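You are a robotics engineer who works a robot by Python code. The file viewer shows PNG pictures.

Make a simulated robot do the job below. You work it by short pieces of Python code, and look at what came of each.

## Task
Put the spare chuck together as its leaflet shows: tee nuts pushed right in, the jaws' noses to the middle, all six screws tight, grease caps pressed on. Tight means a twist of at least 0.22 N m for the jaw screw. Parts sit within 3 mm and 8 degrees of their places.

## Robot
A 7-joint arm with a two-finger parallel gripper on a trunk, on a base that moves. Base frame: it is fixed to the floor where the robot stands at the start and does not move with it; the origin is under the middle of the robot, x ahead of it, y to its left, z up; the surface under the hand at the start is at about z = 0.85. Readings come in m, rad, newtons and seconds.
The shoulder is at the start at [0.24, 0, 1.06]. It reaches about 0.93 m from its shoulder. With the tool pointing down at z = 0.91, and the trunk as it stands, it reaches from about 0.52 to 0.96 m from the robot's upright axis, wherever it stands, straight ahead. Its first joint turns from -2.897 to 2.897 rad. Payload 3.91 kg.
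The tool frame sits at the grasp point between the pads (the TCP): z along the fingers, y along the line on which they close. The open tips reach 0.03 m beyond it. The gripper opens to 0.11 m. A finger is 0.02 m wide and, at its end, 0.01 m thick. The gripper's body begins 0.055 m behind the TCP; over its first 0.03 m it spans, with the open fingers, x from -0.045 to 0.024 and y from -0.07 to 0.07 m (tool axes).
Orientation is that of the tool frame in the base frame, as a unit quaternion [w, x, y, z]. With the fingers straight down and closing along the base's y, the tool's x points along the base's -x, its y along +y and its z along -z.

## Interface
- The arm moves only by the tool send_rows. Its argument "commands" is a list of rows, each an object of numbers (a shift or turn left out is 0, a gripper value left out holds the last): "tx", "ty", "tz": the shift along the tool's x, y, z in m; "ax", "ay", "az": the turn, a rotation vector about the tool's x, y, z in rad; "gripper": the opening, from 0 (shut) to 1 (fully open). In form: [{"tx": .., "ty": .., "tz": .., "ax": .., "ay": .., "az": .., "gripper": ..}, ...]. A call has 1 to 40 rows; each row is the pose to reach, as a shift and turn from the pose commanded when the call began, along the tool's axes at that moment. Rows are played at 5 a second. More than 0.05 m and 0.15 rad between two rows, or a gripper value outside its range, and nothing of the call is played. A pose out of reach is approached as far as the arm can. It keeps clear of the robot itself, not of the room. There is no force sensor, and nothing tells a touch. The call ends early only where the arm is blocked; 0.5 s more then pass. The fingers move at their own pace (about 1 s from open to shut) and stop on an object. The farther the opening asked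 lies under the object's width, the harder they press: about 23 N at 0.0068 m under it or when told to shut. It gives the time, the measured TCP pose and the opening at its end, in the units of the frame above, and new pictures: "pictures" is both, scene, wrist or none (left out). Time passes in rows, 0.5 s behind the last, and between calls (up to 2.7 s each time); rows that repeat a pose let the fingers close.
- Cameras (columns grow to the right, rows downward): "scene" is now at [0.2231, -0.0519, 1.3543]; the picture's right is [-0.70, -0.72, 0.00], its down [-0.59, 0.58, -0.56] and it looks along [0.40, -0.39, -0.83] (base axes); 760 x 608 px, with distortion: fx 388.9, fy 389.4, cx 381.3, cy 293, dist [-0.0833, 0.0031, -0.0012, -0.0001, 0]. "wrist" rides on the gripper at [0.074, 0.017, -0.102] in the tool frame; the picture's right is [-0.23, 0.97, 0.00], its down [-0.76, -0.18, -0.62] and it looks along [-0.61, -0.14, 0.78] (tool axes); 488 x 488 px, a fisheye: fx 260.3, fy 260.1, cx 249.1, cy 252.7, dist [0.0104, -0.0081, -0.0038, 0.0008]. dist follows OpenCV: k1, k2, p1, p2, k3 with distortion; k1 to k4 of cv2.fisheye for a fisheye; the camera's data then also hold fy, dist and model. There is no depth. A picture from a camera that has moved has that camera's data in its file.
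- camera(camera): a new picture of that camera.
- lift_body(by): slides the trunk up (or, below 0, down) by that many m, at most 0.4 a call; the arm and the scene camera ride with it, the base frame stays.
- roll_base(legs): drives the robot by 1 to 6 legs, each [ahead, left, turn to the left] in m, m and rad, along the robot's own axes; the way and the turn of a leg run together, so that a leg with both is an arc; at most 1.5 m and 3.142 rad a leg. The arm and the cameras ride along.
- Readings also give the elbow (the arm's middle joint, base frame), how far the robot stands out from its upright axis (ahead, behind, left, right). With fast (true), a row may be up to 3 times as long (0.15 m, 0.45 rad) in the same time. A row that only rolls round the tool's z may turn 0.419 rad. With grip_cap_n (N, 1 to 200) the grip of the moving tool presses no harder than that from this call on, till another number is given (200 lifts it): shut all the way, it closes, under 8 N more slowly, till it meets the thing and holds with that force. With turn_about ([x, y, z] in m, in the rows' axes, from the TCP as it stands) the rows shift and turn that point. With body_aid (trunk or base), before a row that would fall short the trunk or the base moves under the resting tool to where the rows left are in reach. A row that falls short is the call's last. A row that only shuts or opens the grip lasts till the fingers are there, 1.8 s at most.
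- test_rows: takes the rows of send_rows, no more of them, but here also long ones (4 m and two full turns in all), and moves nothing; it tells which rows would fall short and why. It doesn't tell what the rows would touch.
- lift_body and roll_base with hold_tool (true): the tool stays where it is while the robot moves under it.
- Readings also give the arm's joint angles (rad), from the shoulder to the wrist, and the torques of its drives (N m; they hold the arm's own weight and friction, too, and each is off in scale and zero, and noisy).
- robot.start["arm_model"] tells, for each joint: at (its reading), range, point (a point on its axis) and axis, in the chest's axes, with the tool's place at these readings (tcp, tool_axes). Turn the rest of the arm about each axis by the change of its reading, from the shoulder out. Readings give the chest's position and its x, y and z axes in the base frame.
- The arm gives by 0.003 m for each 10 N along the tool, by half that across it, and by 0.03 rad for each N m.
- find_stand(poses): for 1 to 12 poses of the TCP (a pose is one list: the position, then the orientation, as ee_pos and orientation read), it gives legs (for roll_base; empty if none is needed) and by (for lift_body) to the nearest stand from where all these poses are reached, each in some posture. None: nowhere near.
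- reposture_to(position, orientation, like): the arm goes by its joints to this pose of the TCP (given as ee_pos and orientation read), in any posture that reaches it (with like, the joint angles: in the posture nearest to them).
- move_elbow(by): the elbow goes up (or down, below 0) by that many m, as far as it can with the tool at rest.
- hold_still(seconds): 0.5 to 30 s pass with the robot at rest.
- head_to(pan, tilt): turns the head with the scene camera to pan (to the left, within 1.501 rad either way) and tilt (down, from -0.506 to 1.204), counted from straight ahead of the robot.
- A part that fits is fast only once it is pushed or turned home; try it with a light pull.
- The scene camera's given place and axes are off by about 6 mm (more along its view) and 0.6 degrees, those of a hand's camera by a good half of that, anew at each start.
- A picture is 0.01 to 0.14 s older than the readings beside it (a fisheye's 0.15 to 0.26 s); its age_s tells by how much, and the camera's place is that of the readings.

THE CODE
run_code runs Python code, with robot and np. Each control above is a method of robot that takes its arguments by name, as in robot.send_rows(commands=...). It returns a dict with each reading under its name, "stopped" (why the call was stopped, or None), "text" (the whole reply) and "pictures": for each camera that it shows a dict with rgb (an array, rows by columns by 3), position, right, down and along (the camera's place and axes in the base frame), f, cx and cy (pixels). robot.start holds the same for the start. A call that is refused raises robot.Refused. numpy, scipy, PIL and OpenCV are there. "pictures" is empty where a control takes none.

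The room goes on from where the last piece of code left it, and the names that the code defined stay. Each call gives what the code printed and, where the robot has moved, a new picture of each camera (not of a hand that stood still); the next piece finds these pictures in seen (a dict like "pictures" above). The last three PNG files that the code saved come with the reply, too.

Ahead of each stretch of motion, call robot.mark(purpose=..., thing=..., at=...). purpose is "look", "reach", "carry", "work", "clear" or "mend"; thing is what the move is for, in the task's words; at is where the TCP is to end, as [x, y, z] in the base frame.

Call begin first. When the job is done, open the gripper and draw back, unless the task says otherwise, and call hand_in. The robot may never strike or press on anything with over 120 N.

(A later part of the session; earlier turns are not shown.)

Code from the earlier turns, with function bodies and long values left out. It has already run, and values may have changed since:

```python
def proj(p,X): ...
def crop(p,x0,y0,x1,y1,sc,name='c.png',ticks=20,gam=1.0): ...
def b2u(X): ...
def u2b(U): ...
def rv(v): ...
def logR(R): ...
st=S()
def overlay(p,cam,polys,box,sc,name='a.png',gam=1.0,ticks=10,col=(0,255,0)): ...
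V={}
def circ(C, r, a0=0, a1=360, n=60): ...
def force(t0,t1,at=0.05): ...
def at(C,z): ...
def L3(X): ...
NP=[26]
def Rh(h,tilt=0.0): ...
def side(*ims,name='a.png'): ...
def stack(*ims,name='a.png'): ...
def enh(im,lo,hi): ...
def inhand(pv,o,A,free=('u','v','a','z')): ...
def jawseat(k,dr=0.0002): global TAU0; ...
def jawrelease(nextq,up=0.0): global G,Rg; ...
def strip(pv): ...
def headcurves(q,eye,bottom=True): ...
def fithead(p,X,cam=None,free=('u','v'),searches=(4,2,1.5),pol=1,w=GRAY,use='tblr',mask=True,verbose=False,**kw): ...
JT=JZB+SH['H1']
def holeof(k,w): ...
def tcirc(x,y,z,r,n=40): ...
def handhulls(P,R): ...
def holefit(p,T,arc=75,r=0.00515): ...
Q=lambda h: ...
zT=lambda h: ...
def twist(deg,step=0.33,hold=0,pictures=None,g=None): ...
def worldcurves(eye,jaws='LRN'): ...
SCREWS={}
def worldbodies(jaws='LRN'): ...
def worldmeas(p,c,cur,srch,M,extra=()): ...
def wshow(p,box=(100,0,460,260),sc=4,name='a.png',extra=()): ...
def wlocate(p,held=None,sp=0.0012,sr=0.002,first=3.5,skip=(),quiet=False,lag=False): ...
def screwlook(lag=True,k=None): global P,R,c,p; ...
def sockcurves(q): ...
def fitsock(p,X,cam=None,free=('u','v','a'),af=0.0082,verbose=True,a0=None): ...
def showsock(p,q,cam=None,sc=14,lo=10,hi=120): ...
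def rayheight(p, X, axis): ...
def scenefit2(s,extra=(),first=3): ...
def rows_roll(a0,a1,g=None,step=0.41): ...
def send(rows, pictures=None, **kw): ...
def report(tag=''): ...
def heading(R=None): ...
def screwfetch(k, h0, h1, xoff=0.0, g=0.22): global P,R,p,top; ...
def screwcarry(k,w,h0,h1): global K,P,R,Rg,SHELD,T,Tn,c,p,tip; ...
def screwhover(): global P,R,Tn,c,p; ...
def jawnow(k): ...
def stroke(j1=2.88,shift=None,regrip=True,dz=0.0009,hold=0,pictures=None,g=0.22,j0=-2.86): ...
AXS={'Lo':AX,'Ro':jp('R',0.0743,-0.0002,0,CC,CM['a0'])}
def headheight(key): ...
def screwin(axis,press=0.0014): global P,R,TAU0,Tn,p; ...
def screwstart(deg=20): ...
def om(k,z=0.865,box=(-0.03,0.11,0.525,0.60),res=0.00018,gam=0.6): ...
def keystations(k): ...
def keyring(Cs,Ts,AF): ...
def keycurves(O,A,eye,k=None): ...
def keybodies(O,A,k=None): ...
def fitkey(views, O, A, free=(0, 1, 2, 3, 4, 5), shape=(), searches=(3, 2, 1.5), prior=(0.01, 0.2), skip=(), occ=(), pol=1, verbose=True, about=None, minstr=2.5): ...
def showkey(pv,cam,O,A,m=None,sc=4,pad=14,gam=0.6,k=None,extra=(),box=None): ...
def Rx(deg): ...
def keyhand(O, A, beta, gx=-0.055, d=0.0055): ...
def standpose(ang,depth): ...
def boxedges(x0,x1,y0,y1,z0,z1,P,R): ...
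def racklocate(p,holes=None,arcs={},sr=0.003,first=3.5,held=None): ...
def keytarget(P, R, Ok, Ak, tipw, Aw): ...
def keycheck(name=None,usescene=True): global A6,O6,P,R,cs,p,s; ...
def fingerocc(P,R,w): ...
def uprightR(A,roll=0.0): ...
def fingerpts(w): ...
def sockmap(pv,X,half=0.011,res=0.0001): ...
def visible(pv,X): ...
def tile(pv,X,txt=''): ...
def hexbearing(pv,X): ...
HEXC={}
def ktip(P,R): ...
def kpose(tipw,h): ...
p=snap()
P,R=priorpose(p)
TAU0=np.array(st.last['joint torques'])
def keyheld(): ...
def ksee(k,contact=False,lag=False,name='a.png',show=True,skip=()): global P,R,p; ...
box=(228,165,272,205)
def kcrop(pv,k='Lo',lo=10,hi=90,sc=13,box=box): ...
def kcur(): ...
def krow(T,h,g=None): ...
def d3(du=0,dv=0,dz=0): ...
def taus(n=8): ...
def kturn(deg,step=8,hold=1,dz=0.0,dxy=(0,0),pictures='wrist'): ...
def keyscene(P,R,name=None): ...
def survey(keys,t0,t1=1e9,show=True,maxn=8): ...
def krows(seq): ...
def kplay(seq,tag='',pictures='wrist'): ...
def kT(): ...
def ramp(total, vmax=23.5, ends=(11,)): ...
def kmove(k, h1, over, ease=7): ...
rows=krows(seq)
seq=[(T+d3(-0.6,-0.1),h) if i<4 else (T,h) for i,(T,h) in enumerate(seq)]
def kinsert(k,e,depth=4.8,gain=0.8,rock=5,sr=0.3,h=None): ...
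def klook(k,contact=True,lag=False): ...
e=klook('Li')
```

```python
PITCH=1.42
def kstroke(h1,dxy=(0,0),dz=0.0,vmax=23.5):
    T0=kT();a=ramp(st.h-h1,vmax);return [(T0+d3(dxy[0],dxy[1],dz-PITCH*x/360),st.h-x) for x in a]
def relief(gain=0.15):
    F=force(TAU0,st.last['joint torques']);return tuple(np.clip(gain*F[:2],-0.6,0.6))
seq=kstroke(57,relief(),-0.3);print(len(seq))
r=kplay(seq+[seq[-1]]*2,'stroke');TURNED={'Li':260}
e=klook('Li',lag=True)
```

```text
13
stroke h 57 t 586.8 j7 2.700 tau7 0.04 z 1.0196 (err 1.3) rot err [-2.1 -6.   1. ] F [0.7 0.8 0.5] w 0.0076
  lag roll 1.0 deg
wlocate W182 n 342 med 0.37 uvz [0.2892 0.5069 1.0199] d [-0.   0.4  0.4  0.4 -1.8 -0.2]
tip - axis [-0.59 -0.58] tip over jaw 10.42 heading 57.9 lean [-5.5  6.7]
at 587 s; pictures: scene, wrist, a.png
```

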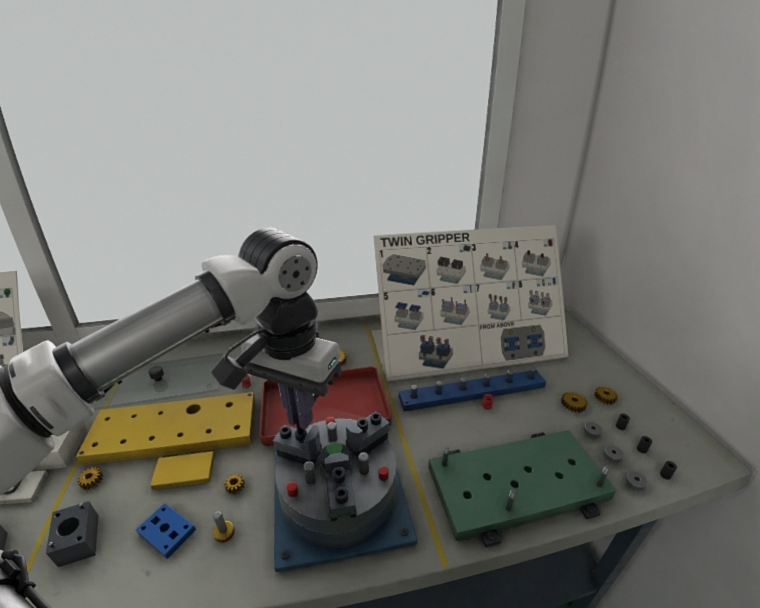

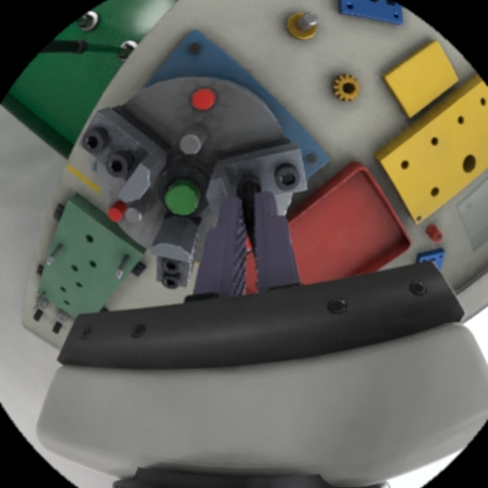

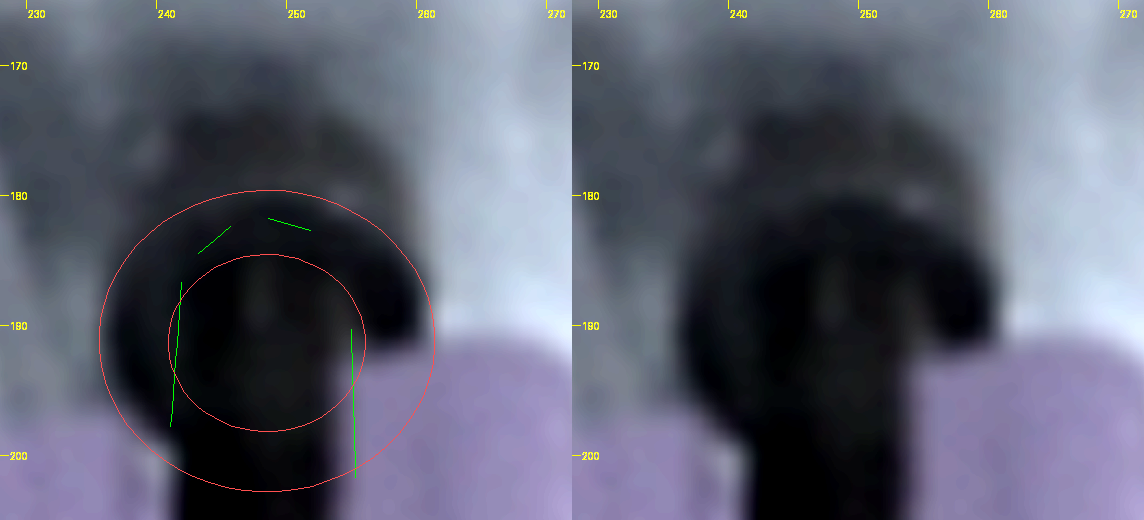

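```python
def kback(T0,h0,h1,lift):
    # from inside the socket: ease, lift, roll back
    seq=[(T0+d3(0,0,lift*0.3),h0+3),(T0+d3(0,0,lift*0.8),h0+3),(T0+d3(0,0,lift),h0+4)]
    seq+=[(T0+d3(0,0,lift),h0+4+a) for a in ramp(h1-h0-4)];return seq+[seq[-1]]*3
def sink(k,deg): SCREWS[k]=at(AXS[k],max(JT+0.010,SCREWS[k][2]-PITCH*1e-3*deg/360))
sink('Li',260)
lift=(SCREWS['Li'][2]+0.003-ktip(P,R)[2])*1e3;print(lift)
r=kplay(kback(kT(),st.h,363,lift),'back')
e=klook('Li',contact=False)
```

```text
6.356034241211783
back h 363 t 590.9 j7 -2.576 tau7 0.15 z 1.0250 (err 0.3) rot err [-1.9 -5.3  4.3] F [ 0.5  0.3 -0.4] w 0.0076
wlocate W183 n 194 med 0.42 uvz [0.291  0.5039 1.0248] d [ 0.7  0.4 -0.3 -0.6 -0.1 -2.8]
tip - axis [-0.16 -0.78] tip over jaw 15.29 heading 2.7 lean [0.8 6. ]
at 591 s; pictures: scene, wrist, a.png
```

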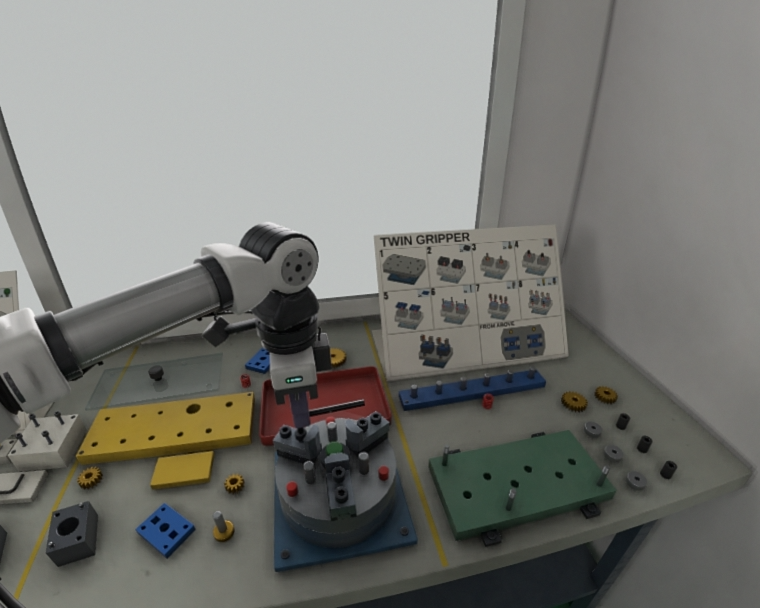

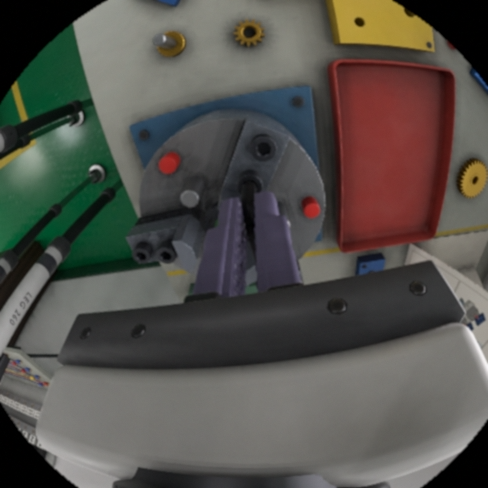

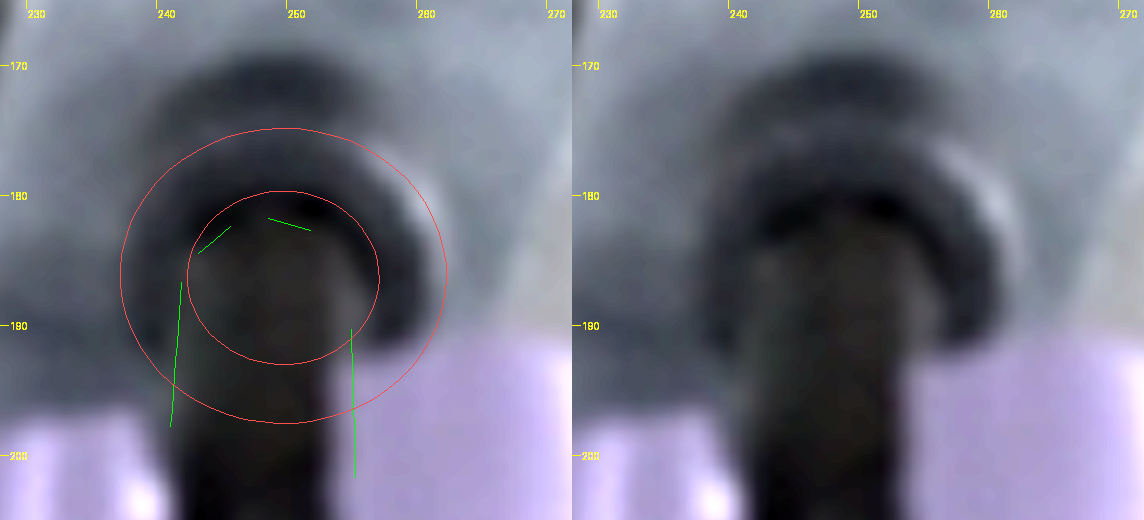

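```python
r=kinsert('Li',e,gain=0.6);e=klook('Li')
```

```text
insert h 363 t 592.8 j7 -2.585 tau7 0.08 z 1.0191 (err 0.7) rot err [ 0.8 -6.3 -2.8] F [0.4 0.2 0.5] w 0.0076
wlocate W184 n 192 med 0.39 uvz [0.2904 0.5044 1.0186] d [ 0.6  0.6 -1.5 -0.   0.2 -1.5]
tip - axis [-0.64 -0.37] tip over jaw 9.07 heading 3.1 lean [2.5 3.1]
at 593 s; pictures: scene, wrist, a.png
```

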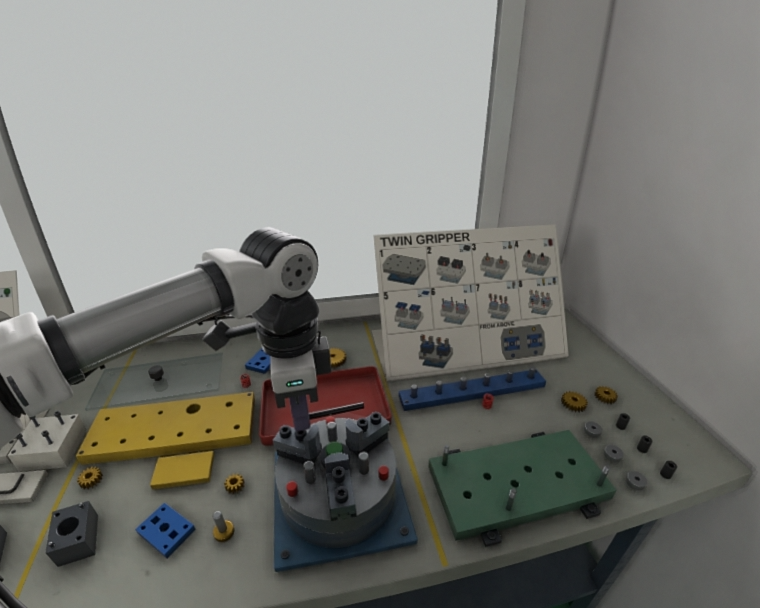

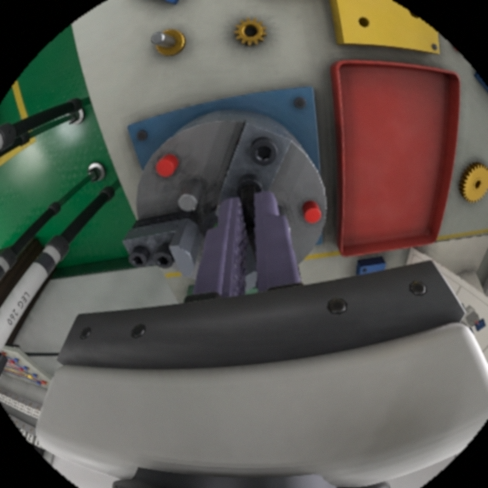

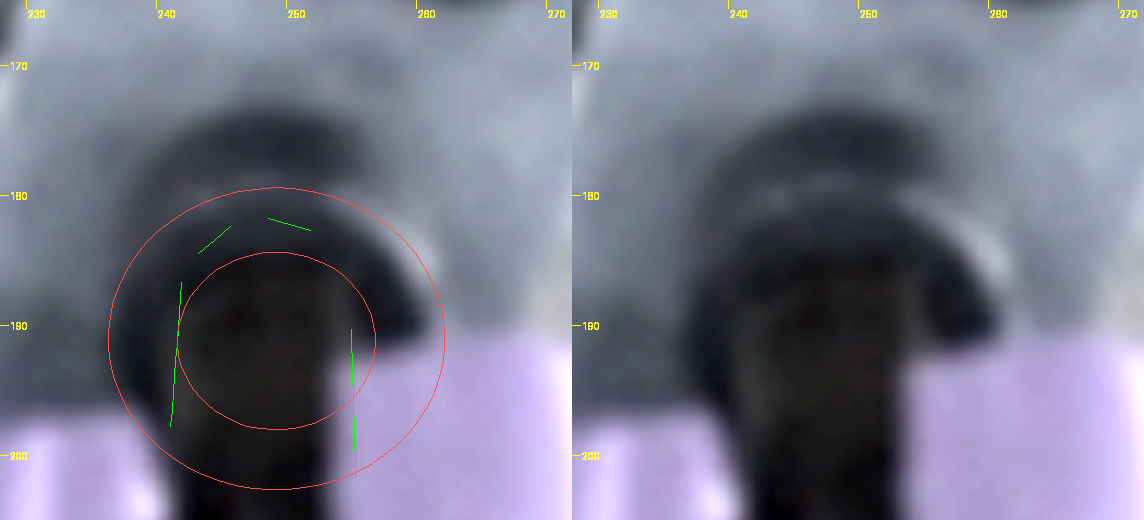

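```python
AXS['Li']=AXS['Li']+d3(-0.45,-0.3);sink('Li',0)
def kcycle(k,h1=57,h2=363,over=2.6):
    depth=(SCREWS[k][2]-ktip(P,R)[2])*1e3;dz=float(np.clip(depth-4.8,-1,1))*0.7;turn=st.h-h1-6
    seq=kstroke(h1,relief(),dz);seq+=kback(seq[-1][0],h1,h2,depth-dz+over)
    r=kplay(seq,'cycle');sink(k,turn);TURNED[k]=TURNED.get(k,0)+turn;print('turned',TURNED[k],'head top %.2f'%((SCREWS[k][2]-JT)*1e3));return r
r=kcycle('Li');e=klook('Li',contact=False)
```

```text
cycle h 363 t 599.9 j7 -2.566 tau7 0.13 z 1.0261 (err 1.6) rot err [-0.1 -4.5 -0.2] F [ 0.5  0.1 -0. ] w 0.0076
turned 560.0 head top 12.59
wlocate W185 n 190 med 0.46 uvz [0.2908 0.5043 1.0243] d [ 0.7  0.7 -0.9  0.1  0.3 -1.4]
tip - axis [ 0.09 -0.15] tip over jaw 14.80 heading 2.9 lean [0.4 3.9]
at 600 s; pictures: scene, wrist, a.png
```

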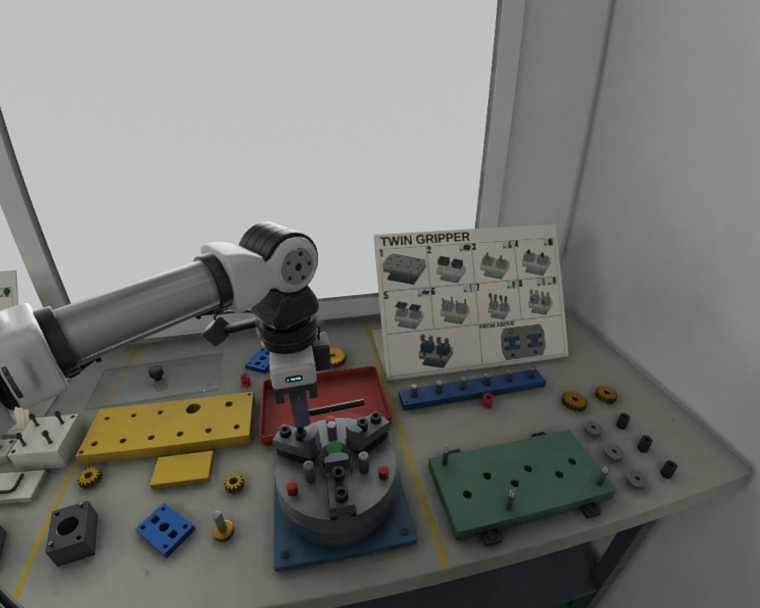

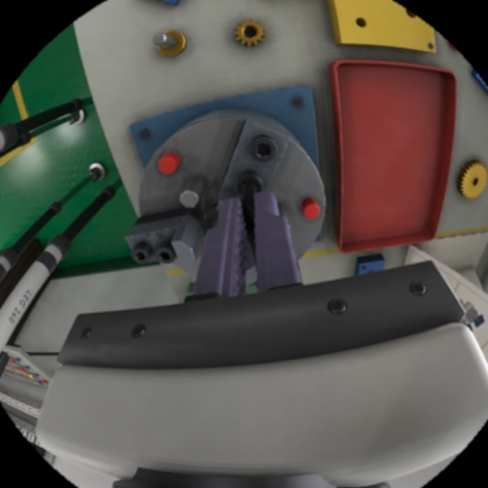

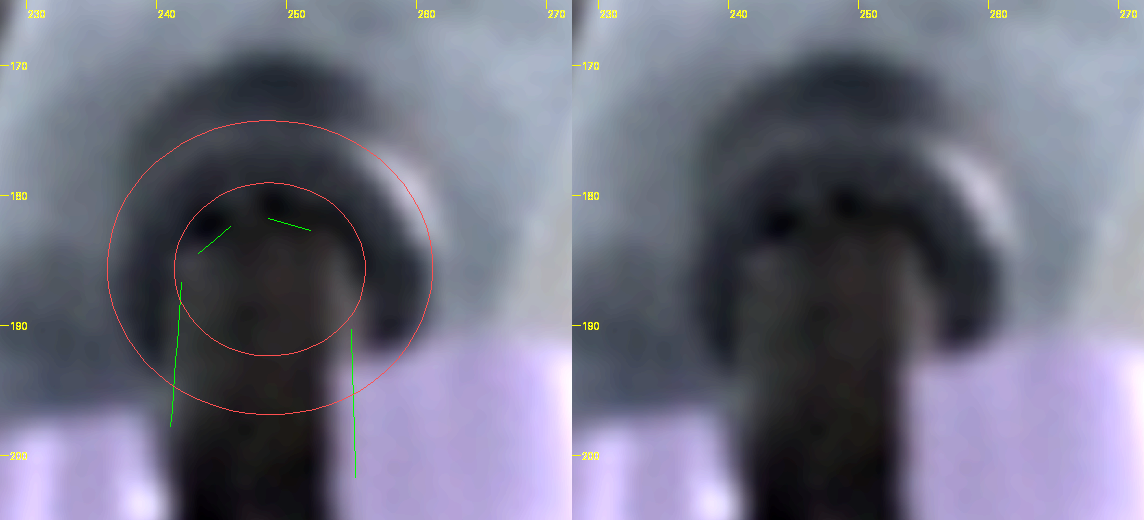

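```python
keyscene(P,R,'b.png')
s=V['S_k%d'%NP[0]];cs=s['fit'];uv=proj(cs,SCREWS['Li'][None])[0];bx=(int(uv[0]-22),int(uv[1]-14),int(uv[0]+14),int(uv[1]+16))
s0=V['S_k1']
ims=[]
for ss,zt in((s0,JT+0.0148),(s,SCREWS['Li'][2])):
    ims.append(side(overlay(ss,ss['fit'],[circ(at(AXS['Li'],zt),0.008),circ(at(AXS['Li'],zt-0.01),0.008,180,360),circ(SCREWS['Lo'],0.008),circ(SCREWS['Lo']-[0,0,0.01],0.008,180,360)],bx,18,None,0.7),crop(ss,*bx,18,None,10,0.7),name=None))
stack(*ims,name='c.png')
```

```text
scene fit n 414 med 0.27 [ 1.   1.  -2.3 -3.9 -0.8 -1.8]
  key turn in hand (deg) [ 0.06 -0.53 -1.19]
at 600 s; pictures: b.png, c.png
```

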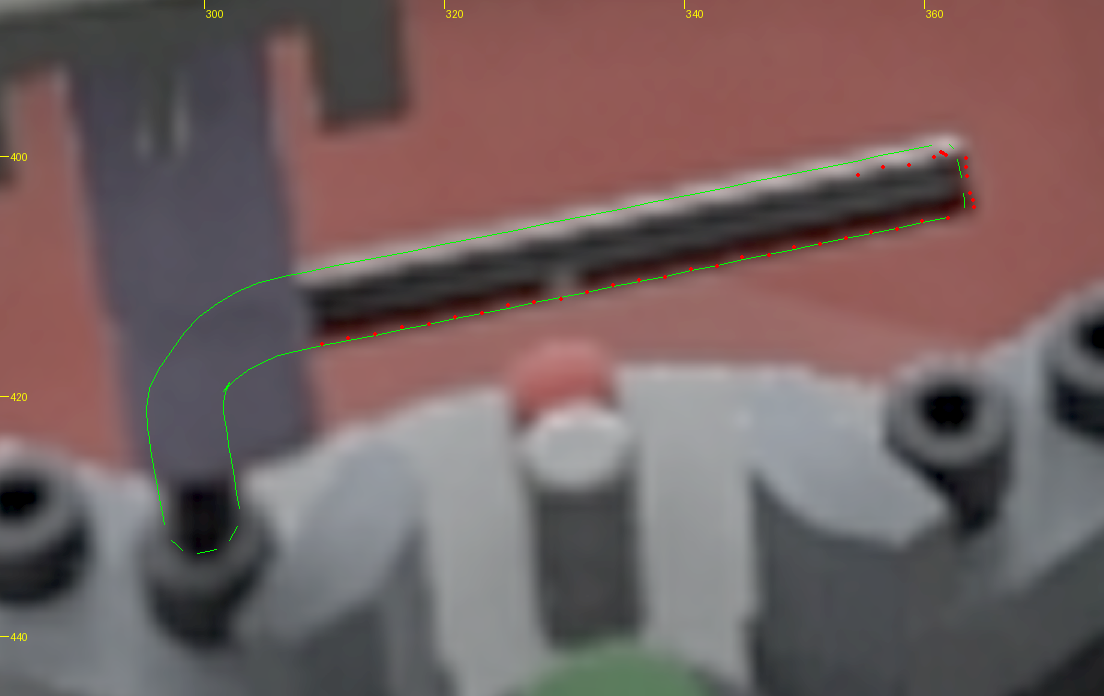

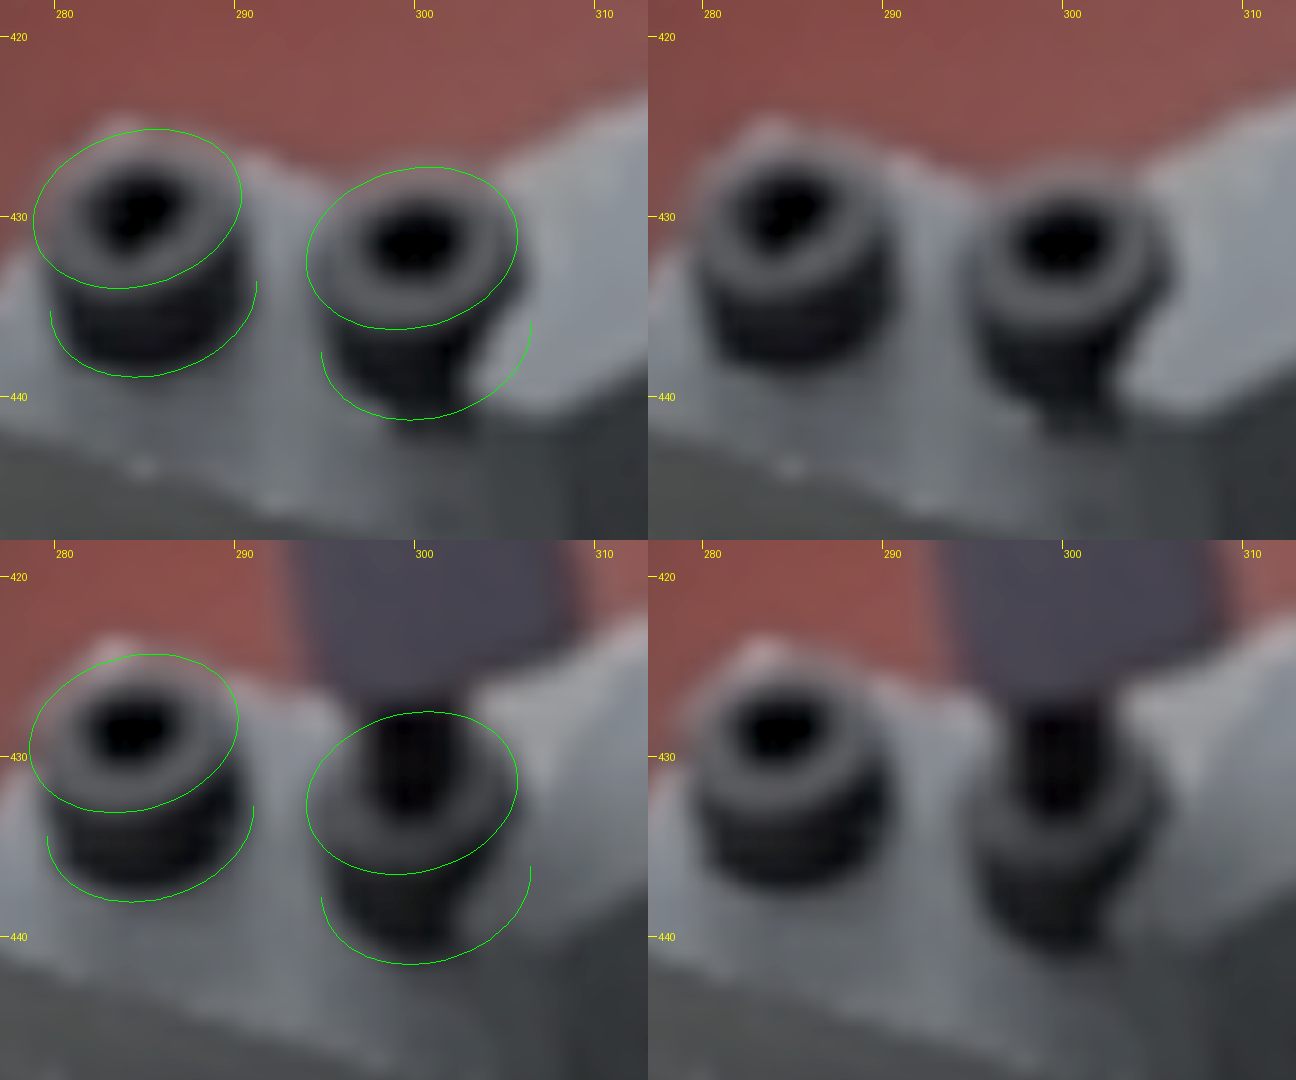

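```python
KOK=np.array([0.0031,0.0,0.0217]);AXS['Li']=AXS['Li']+d3(0.25,0);sink('Li',0)
def kerr(k): return b2u(ktip(P,R)-AXS[k])[:2]
e=kerr('Li');print(e*1e3)
r=kinsert('Li',e,gain=0.7);e=klook('Li')
```

```text
[ 0.4107 -0.124 ]
insert h 363 t 601.8 j7 -2.590 tau7 0.08 z 1.0182 (err 0.7) rot err [ 2.7 -0.9  1.7] F [-1.7 -3.   3. ] w 0.0076
wlocate W186 n 189 med 0.41 uvz [0.2905 0.5049 1.0181] d [-0.1  0.1  0.  -0.4  0.3 -2.1]
tip - axis [0.07 0.3 ] tip over jaw 8.60 heading 2.8 lean [-0.5  0.9]
at 602 s; pictures: scene, wrist, a.png
```

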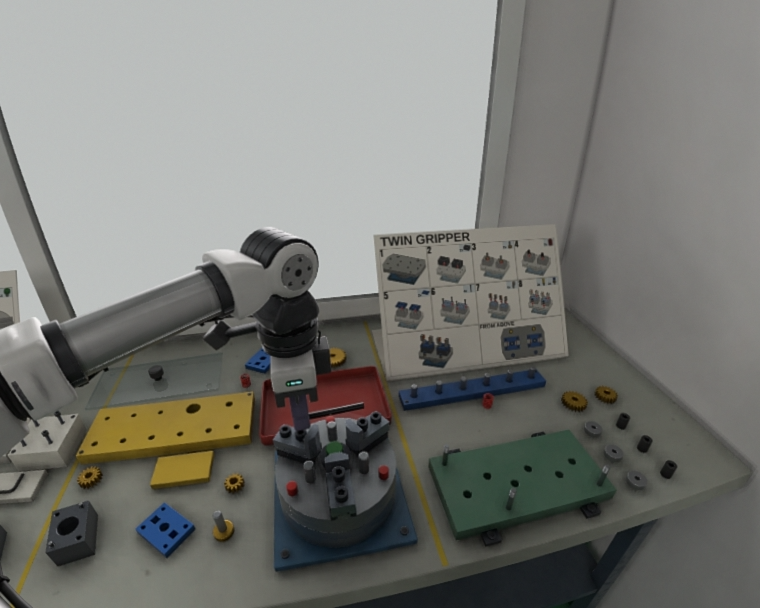

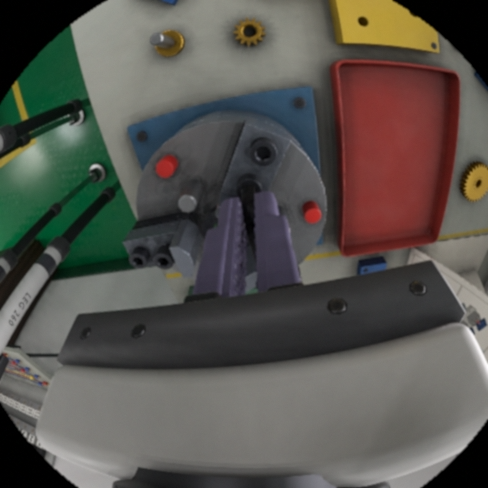

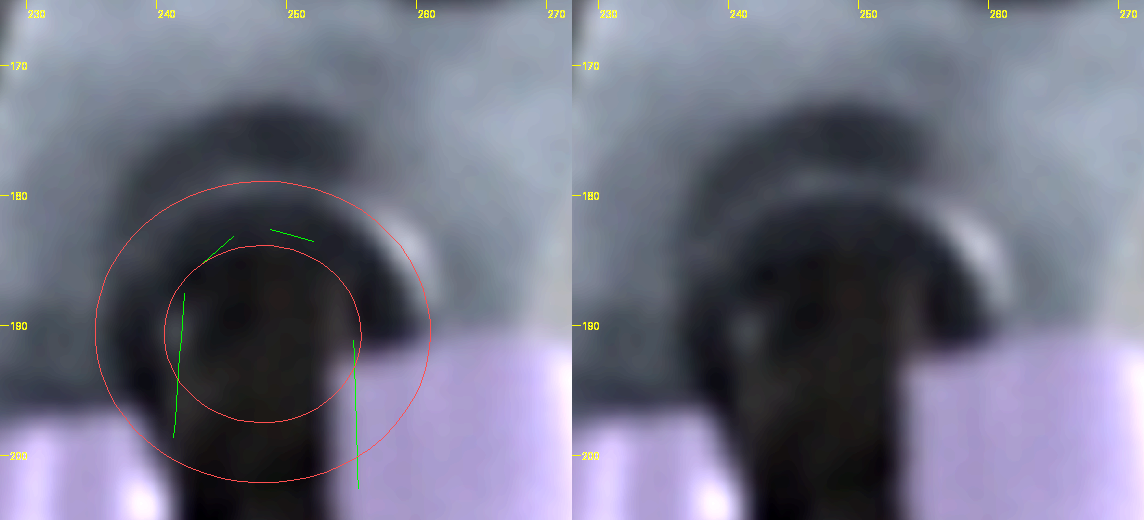

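```python
r=kcycle('Li');e=klook('Li',contact=False)
```

```text
cycle h 363 t 608.9 j7 -2.580 tau7 0.13 z 1.0226 (err -0.2) rot err [-2.7  0.9 -0.2] F [0.5 0.2 0.2] w 0.0076
turned 860.0 head top 11.41
wlocate W187 n 195 med 0.45 uvz [0.2912 0.5047 1.0224] d [ 0.5  0.3 -0.5 -0.   0.2 -1.2]
tip - axis [0.57 0.39] tip over jaw 12.92 heading 2.9 lean [-3.6  5.8]
at 609 s; pictures: scene, wrist, a.png
```

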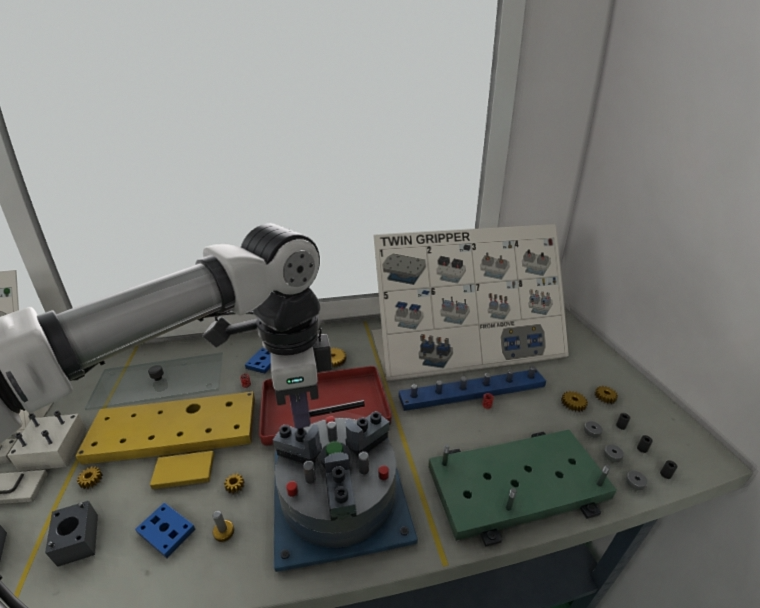

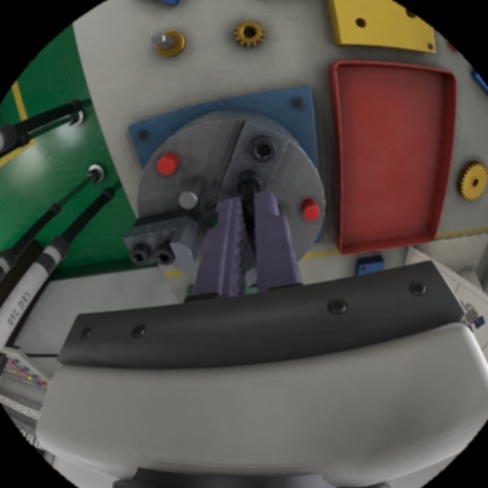

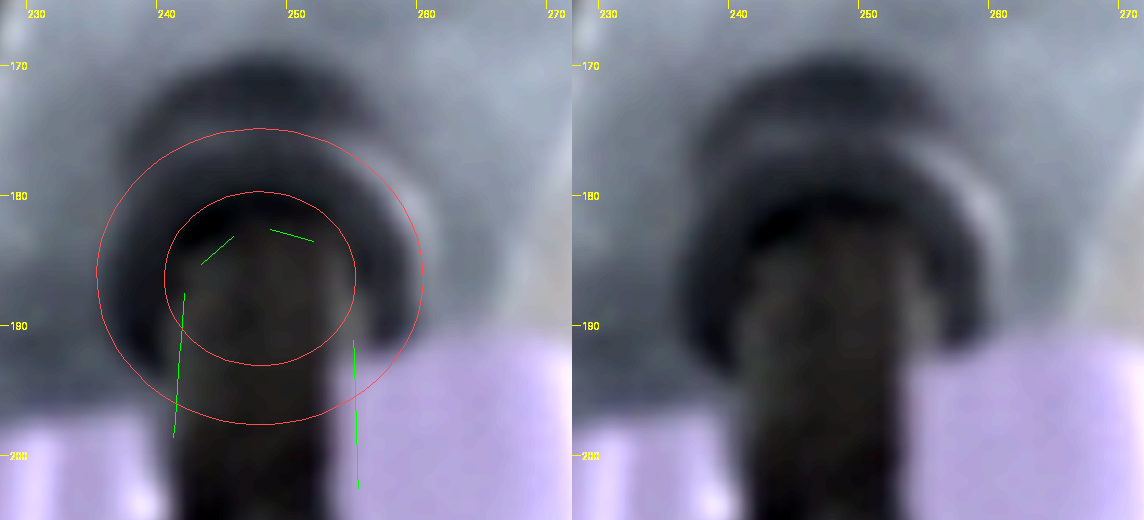

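```python
r=kinsert('Li',e,gain=0.8);e=klook('Li')
def inside(k,mind=2.8):
    d=(SCREWS[k][2]-ktip(P,R)[2])*1e3;F=force(TAU0,st.last['joint torques']);ok=d>mind and F[2]<5;print('depth %.1f'%d,'OK' if ok else 'NOT IN');return ok
def kfull(k,h1=57,vmax=23.5):
    depth=(SCREWS[k][2]-ktip(P,R)[2])*1e3;dz=float(np.clip(depth-4.8,-1,1))*0.7;turn=st.h-h1-(6 if st.h>300 else 0)
    seq=kstroke(h1,relief(),dz,vmax);r=kplay(seq+[seq[-1]]*2,'stroke');sink(k,turn);TURNED[k]=TURNED.get(k,0)+turn;print('turned',TURNED[k],'head top %.2f'%((SCREWS[k][2]-JT)*1e3));return r
if inside('Li'):
    r=kfull('Li');e=klook('Li',lag=True)
```

```text
insert h 363 t 610.8 j7 -2.588 tau7 0.11 z 1.0179 (err 1.4) rot err [-6.4 -5.3 -2.8] F [0.7 0.4 0. ] w 0.0076
wlocate W188 n 194 med 0.45 uvz [0.2904 0.5042 1.0175] d [ 0.4  0.1 -0.7 -0.   0.4 -1.3]
tip - axis [-0.    0.04] tip over jaw 7.97 heading 3.1 lean [1.3 8.7]
depth 3.4 OK
stroke h 57 t 614.3 j7 2.693 tau7 0.09 z 1.0173 (err 2.7) rot err [-5.2 -3.6  3.8] F [ 1.   3.4 -0.2] w 0.0076
turned 1160.0 head top 10.22
  lag roll 0.5 deg
wlocate W189 n 332 med 0.37 uvz [0.2891 0.5068 1.0167] d [-0.   0.6  0.1  0.4 -1.7  2.7]
tip - axis [-0.34  0.17] tip over jaw 7.24 heading 57.6 lean [-8.7  6.5]
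at 614 s; pictures: scene, wrist, a.png
```

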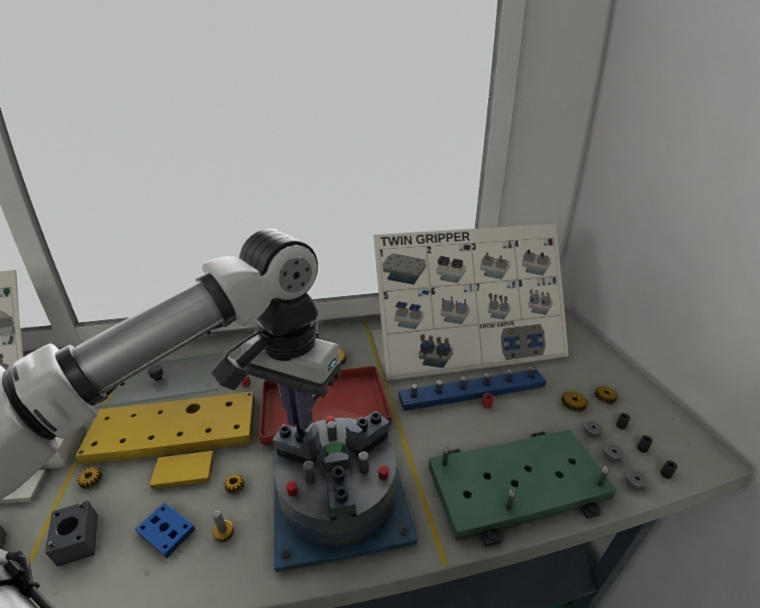

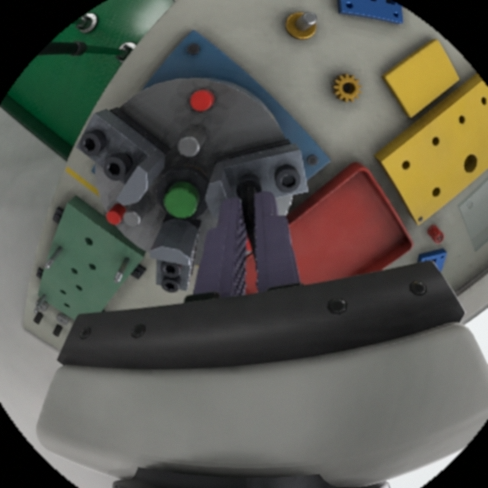

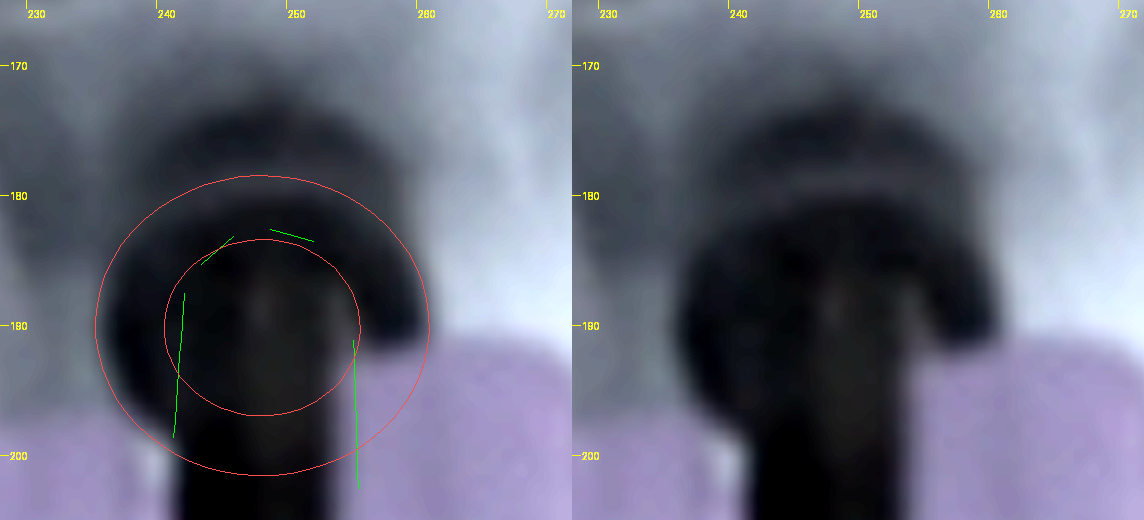

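```python
def kreturn(k,h2=363,over=2.8):
    # commanded height from the mean of this and the usual pose error
    zc=0.5*(kT()[2]-ktip(P,R)[2])+0.5*(-0.0004);lift=(SCREWS[k][2]+over*1e-3+zc-kT()[2])*1e3;lift=max(lift,(SCREWS[k][2]-ktip(P,R)[2])*1e3+2.2)
    return kplay(kback(kT()+d3(*relief(0.1)),st.h,h2,lift),'back')
r=kreturn('Li');e=klook('Li',contact=False)
if np.linalg.norm(e)<0.0015:
    r=kinsert('Li',e,gain=0.8,depth=5.2);e=klook('Li');inside('Li')
```

```text
back h 363 t 618.4 j7 -2.566 tau7 0.10 z 1.0225 (err 1.2) rot err [ 0.8 -6.3  1.7] F [0.3 0.1 0.5] w 0.0076
wlocate W190 n 185 med 0.32 uvz [0.2894 0.5045 1.0211] d [ 0.8  0.8 -1.  -0.4  0.1 -2.6]
tip - axis [-1.01  0.06] tip over jaw 11.58 heading 2.8 lean [0.8 4.3]
insert h 363 t 620.3 j7 -2.601 tau7 0.10 z 1.0219 (err 7.2) rot err [-7.2 -3.5  2.5] F [-0.5  0.1 12.4] w 0.0076
wlocate W191 n 199 med 0.44 uvz [0.2915 0.5039 1.0206] d [-0.5  0.3 -0.5 -0.1  0.2 -1.6]
tip - axis [ 1.12 -0.19] tip over jaw 11.10 heading 2.8 lean [ 1.  11.2]
depth -0.9 NOT IN
at 620 s; pictures: scene, wrist, a.png
```

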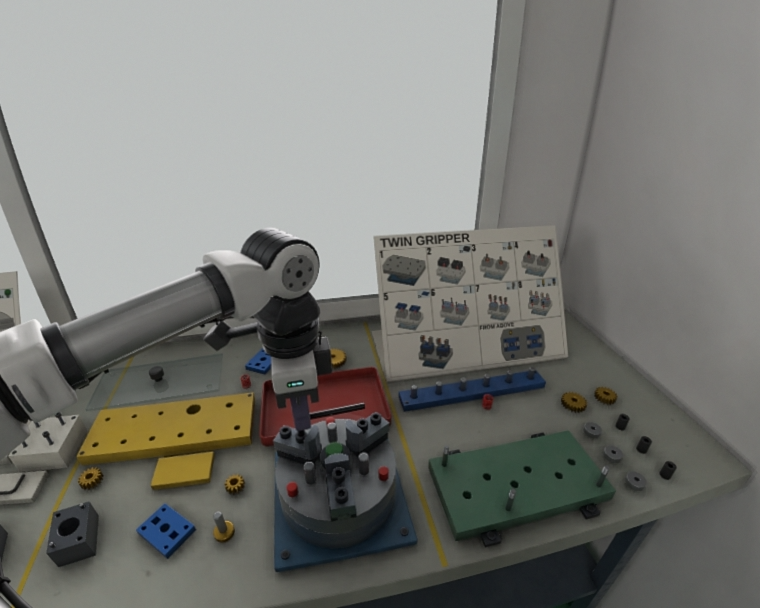

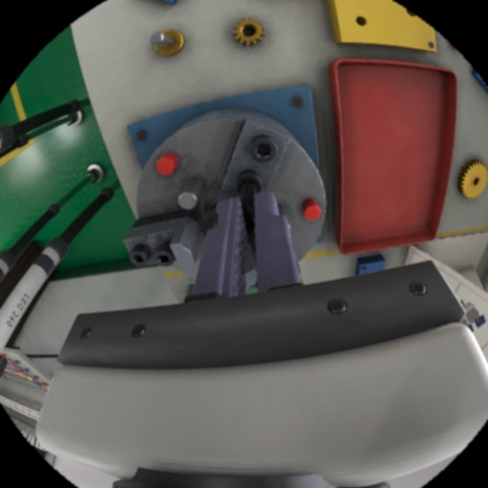

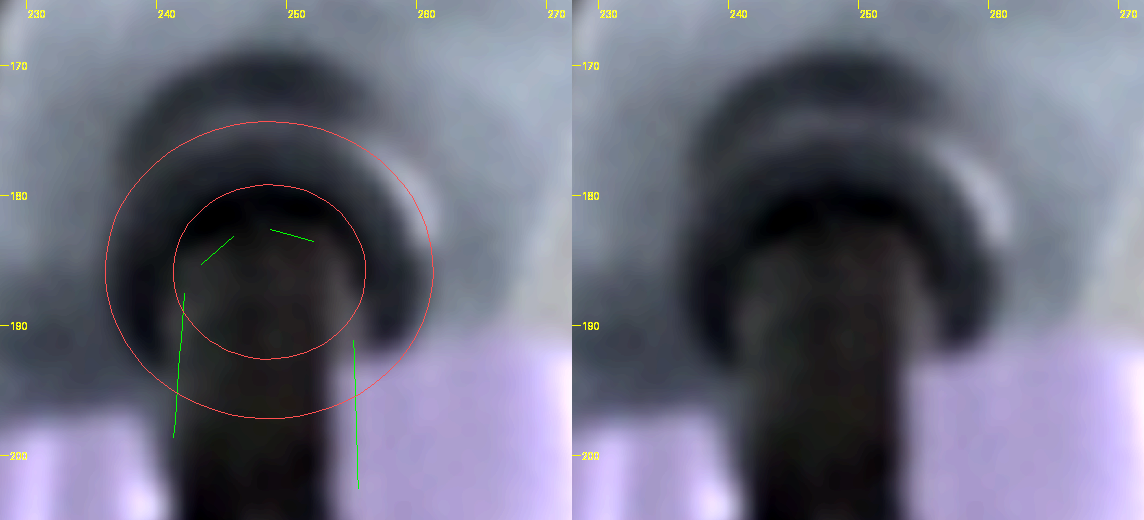

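```python
def kreseat(k,e,gain=0.85,rock=6,h=None):
    F=force(TAU0,st.last['joint torques']);T0=kT();up=max(0,(F[2]-2.5)/2.4);h=st.h if h is None else h;d=-gain*e*1e3
    seq=[(T0+d3(0,0,up),h),(T0+d3(*(0.5*d),up+0.2),h+rock),(T0+d3(*d,up),h-rock),(T0+d3(*d,up-0.5),h),(T0+d3(*d,up-0.9),h),(T0+d3(*d,up-0.9),h)]
    return kplay(seq,'reseat')
robot.mark(purpose='mend',thing='hex key into the inner left jaw screw',at=L3(st.p))
r=kreseat('Li',e);e=klook('Li')
```

```text
reseat h 363 t 621.7 j7 -2.601 tau7 0.15 z 1.0190 (err 1.1) rot err [-4.5 -4.4 -2.8] F [ 0.2 -0.   1.4] w 0.0076
wlocate W192 n 171 med 0.37 uvz [0.2905 0.5038 1.0184] d [ 0.7  1.  -0.3 -1.2 -0.2 -3.3]
tip - axis [ 0.1  -0.39] tip over jaw 8.93 heading 3.0 lean [1.  9.6]
at 622 s; pictures: scene, wrist, a.png
```

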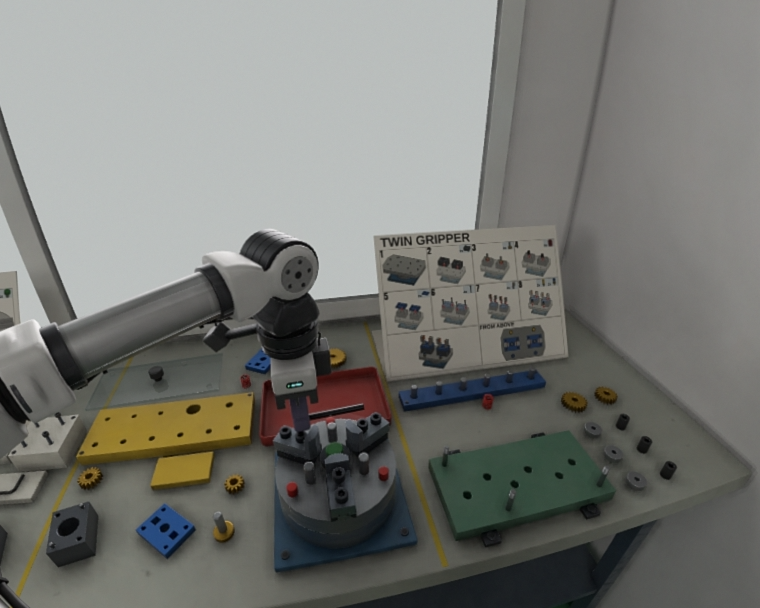

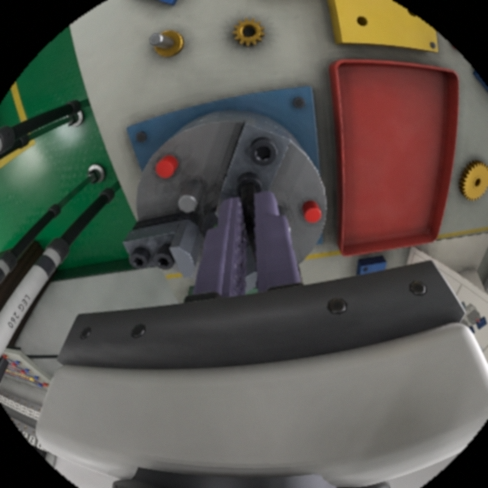

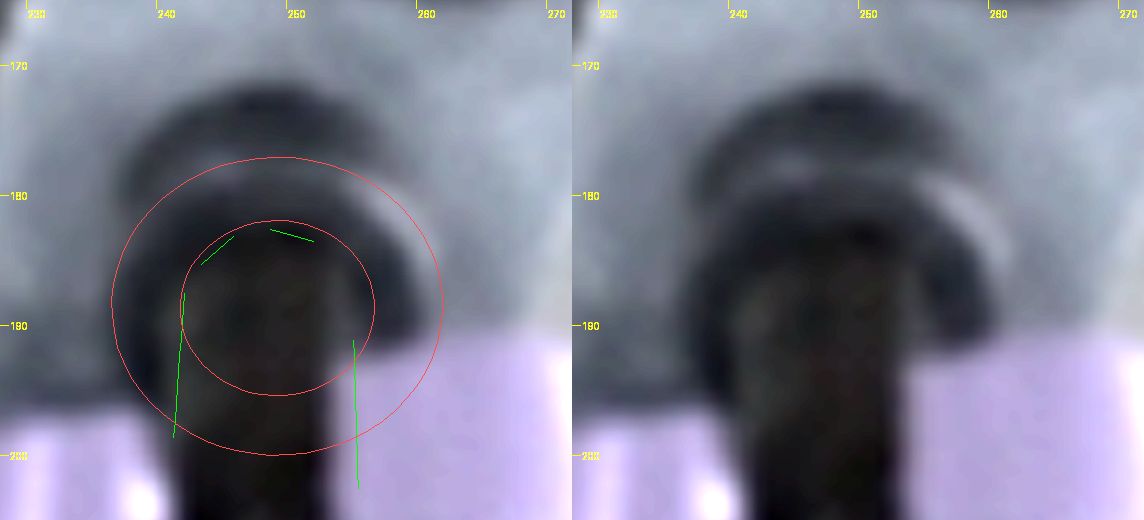

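```python
robot.mark(purpose='work',thing='inner left jaw screw: tighten with the hex key',at=L3(st.p-[0,0,0.004]))
SCREWS['Li']=at(AXS['Li'],JT+0.0107)
def kdrive(k,deg,down=0.0,vmax=20,rel=0.15):
    T0=kT()+d3(*relief(rel));seq=[]
    if down>1: seq+=[(T0+d3(0,0,-down*f),st.h) for f in(0.4,0.8)]
    left=max(0,(SCREWS[k][2]-JT-0.010)*1e3)
    seq+=[(T0+d3(0,0,-down-min(left,PITCH*x/360)),st.h-x) for x in ramp(deg,vmax,ends=(min(10,vmax),))]
    turn=deg-(6 if st.h>355 else 0);r=kplay(seq+[seq[-1]]*2,'drive');sink(k,turn);TURNED[k]=TURNED.get(k,0)+turn;print('turned',TURNED[k]);return r
r=kdrive('Li',200,down=3.4);e=klook('Li',lag=True)
```

```text
drive h 163 t 624.8 j7 0.862 tau7 0.06 z 1.0155 (err 1.7) rot err [ 1.1 -3.9  1.2] F [-2.   1.   1.5] w 0.0076
turned 1354.0
  lag roll 1.0 deg
wlocate W193 n 421 med 0.44 uvz [0.2843 0.5054 1.0149] d [-0.2 -1.  -0.4  1.5  1.  -0.7]
tip - axis [-0.36  0.06] tip over jaw 5.40 heading 163.9 lean [-2.7 -3.3]
at 625 s; pictures: scene, wrist, a.png
```

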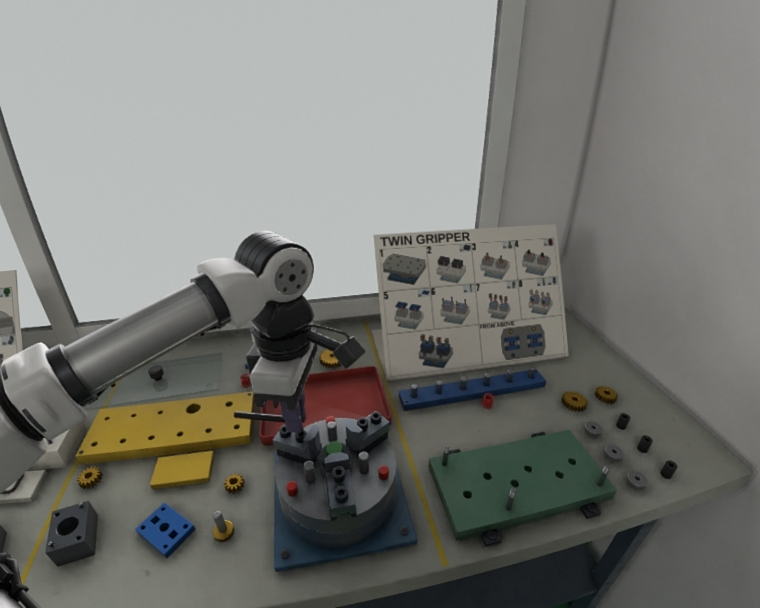

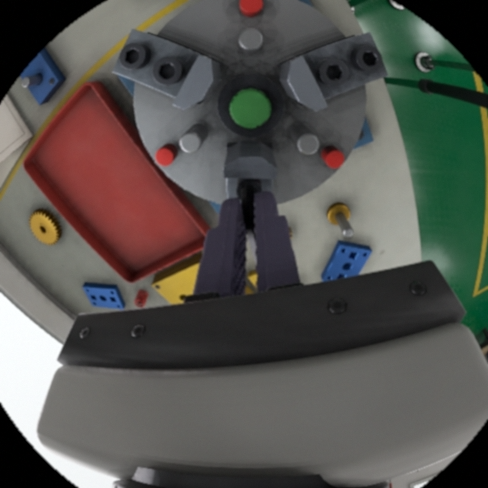

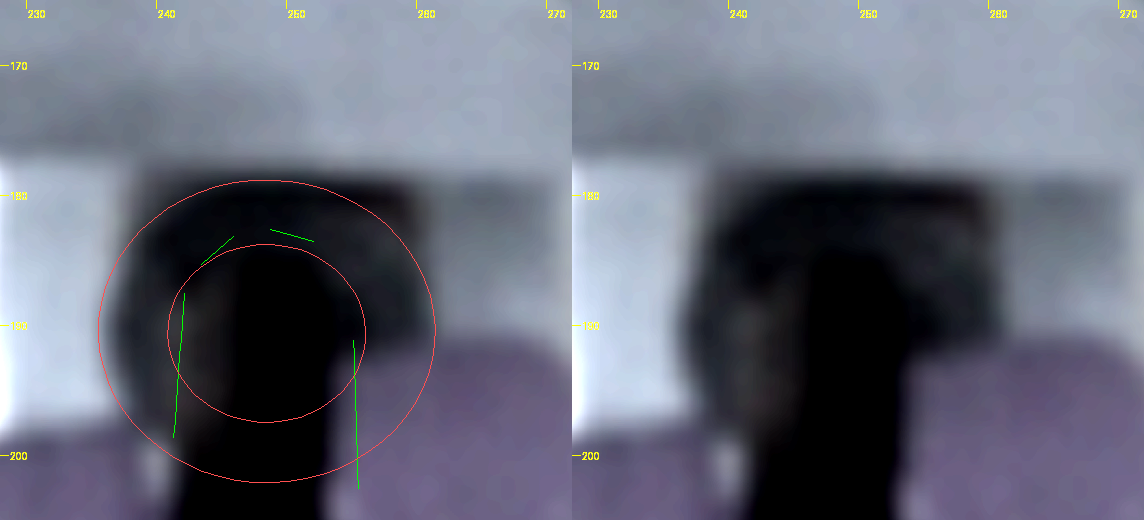

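```python
r=kdrive('Li',106,down=0.3);e=klook('Li',lag=True)
```

```text
drive h 57 t 626.7 j7 2.677 tau7 0.34 z 1.0149 (err 1.4) rot err [ 1.1 -8.4 -9. ] F [-0.9  2.4  4. ] w 0.0077
turned 1460.0
  lag roll 1.0 deg
wlocate W194 n 334 med 0.36 uvz [0.2885 0.5072 1.0151] d [-0.7  0.7  0.6  0.5 -1.8 -2.6]
tip - axis [-0.48  0.58] tip over jaw 5.61 heading 58.4 lean [-1.2  7.3]
at 627 s; pictures: scene, wrist, a.png
```

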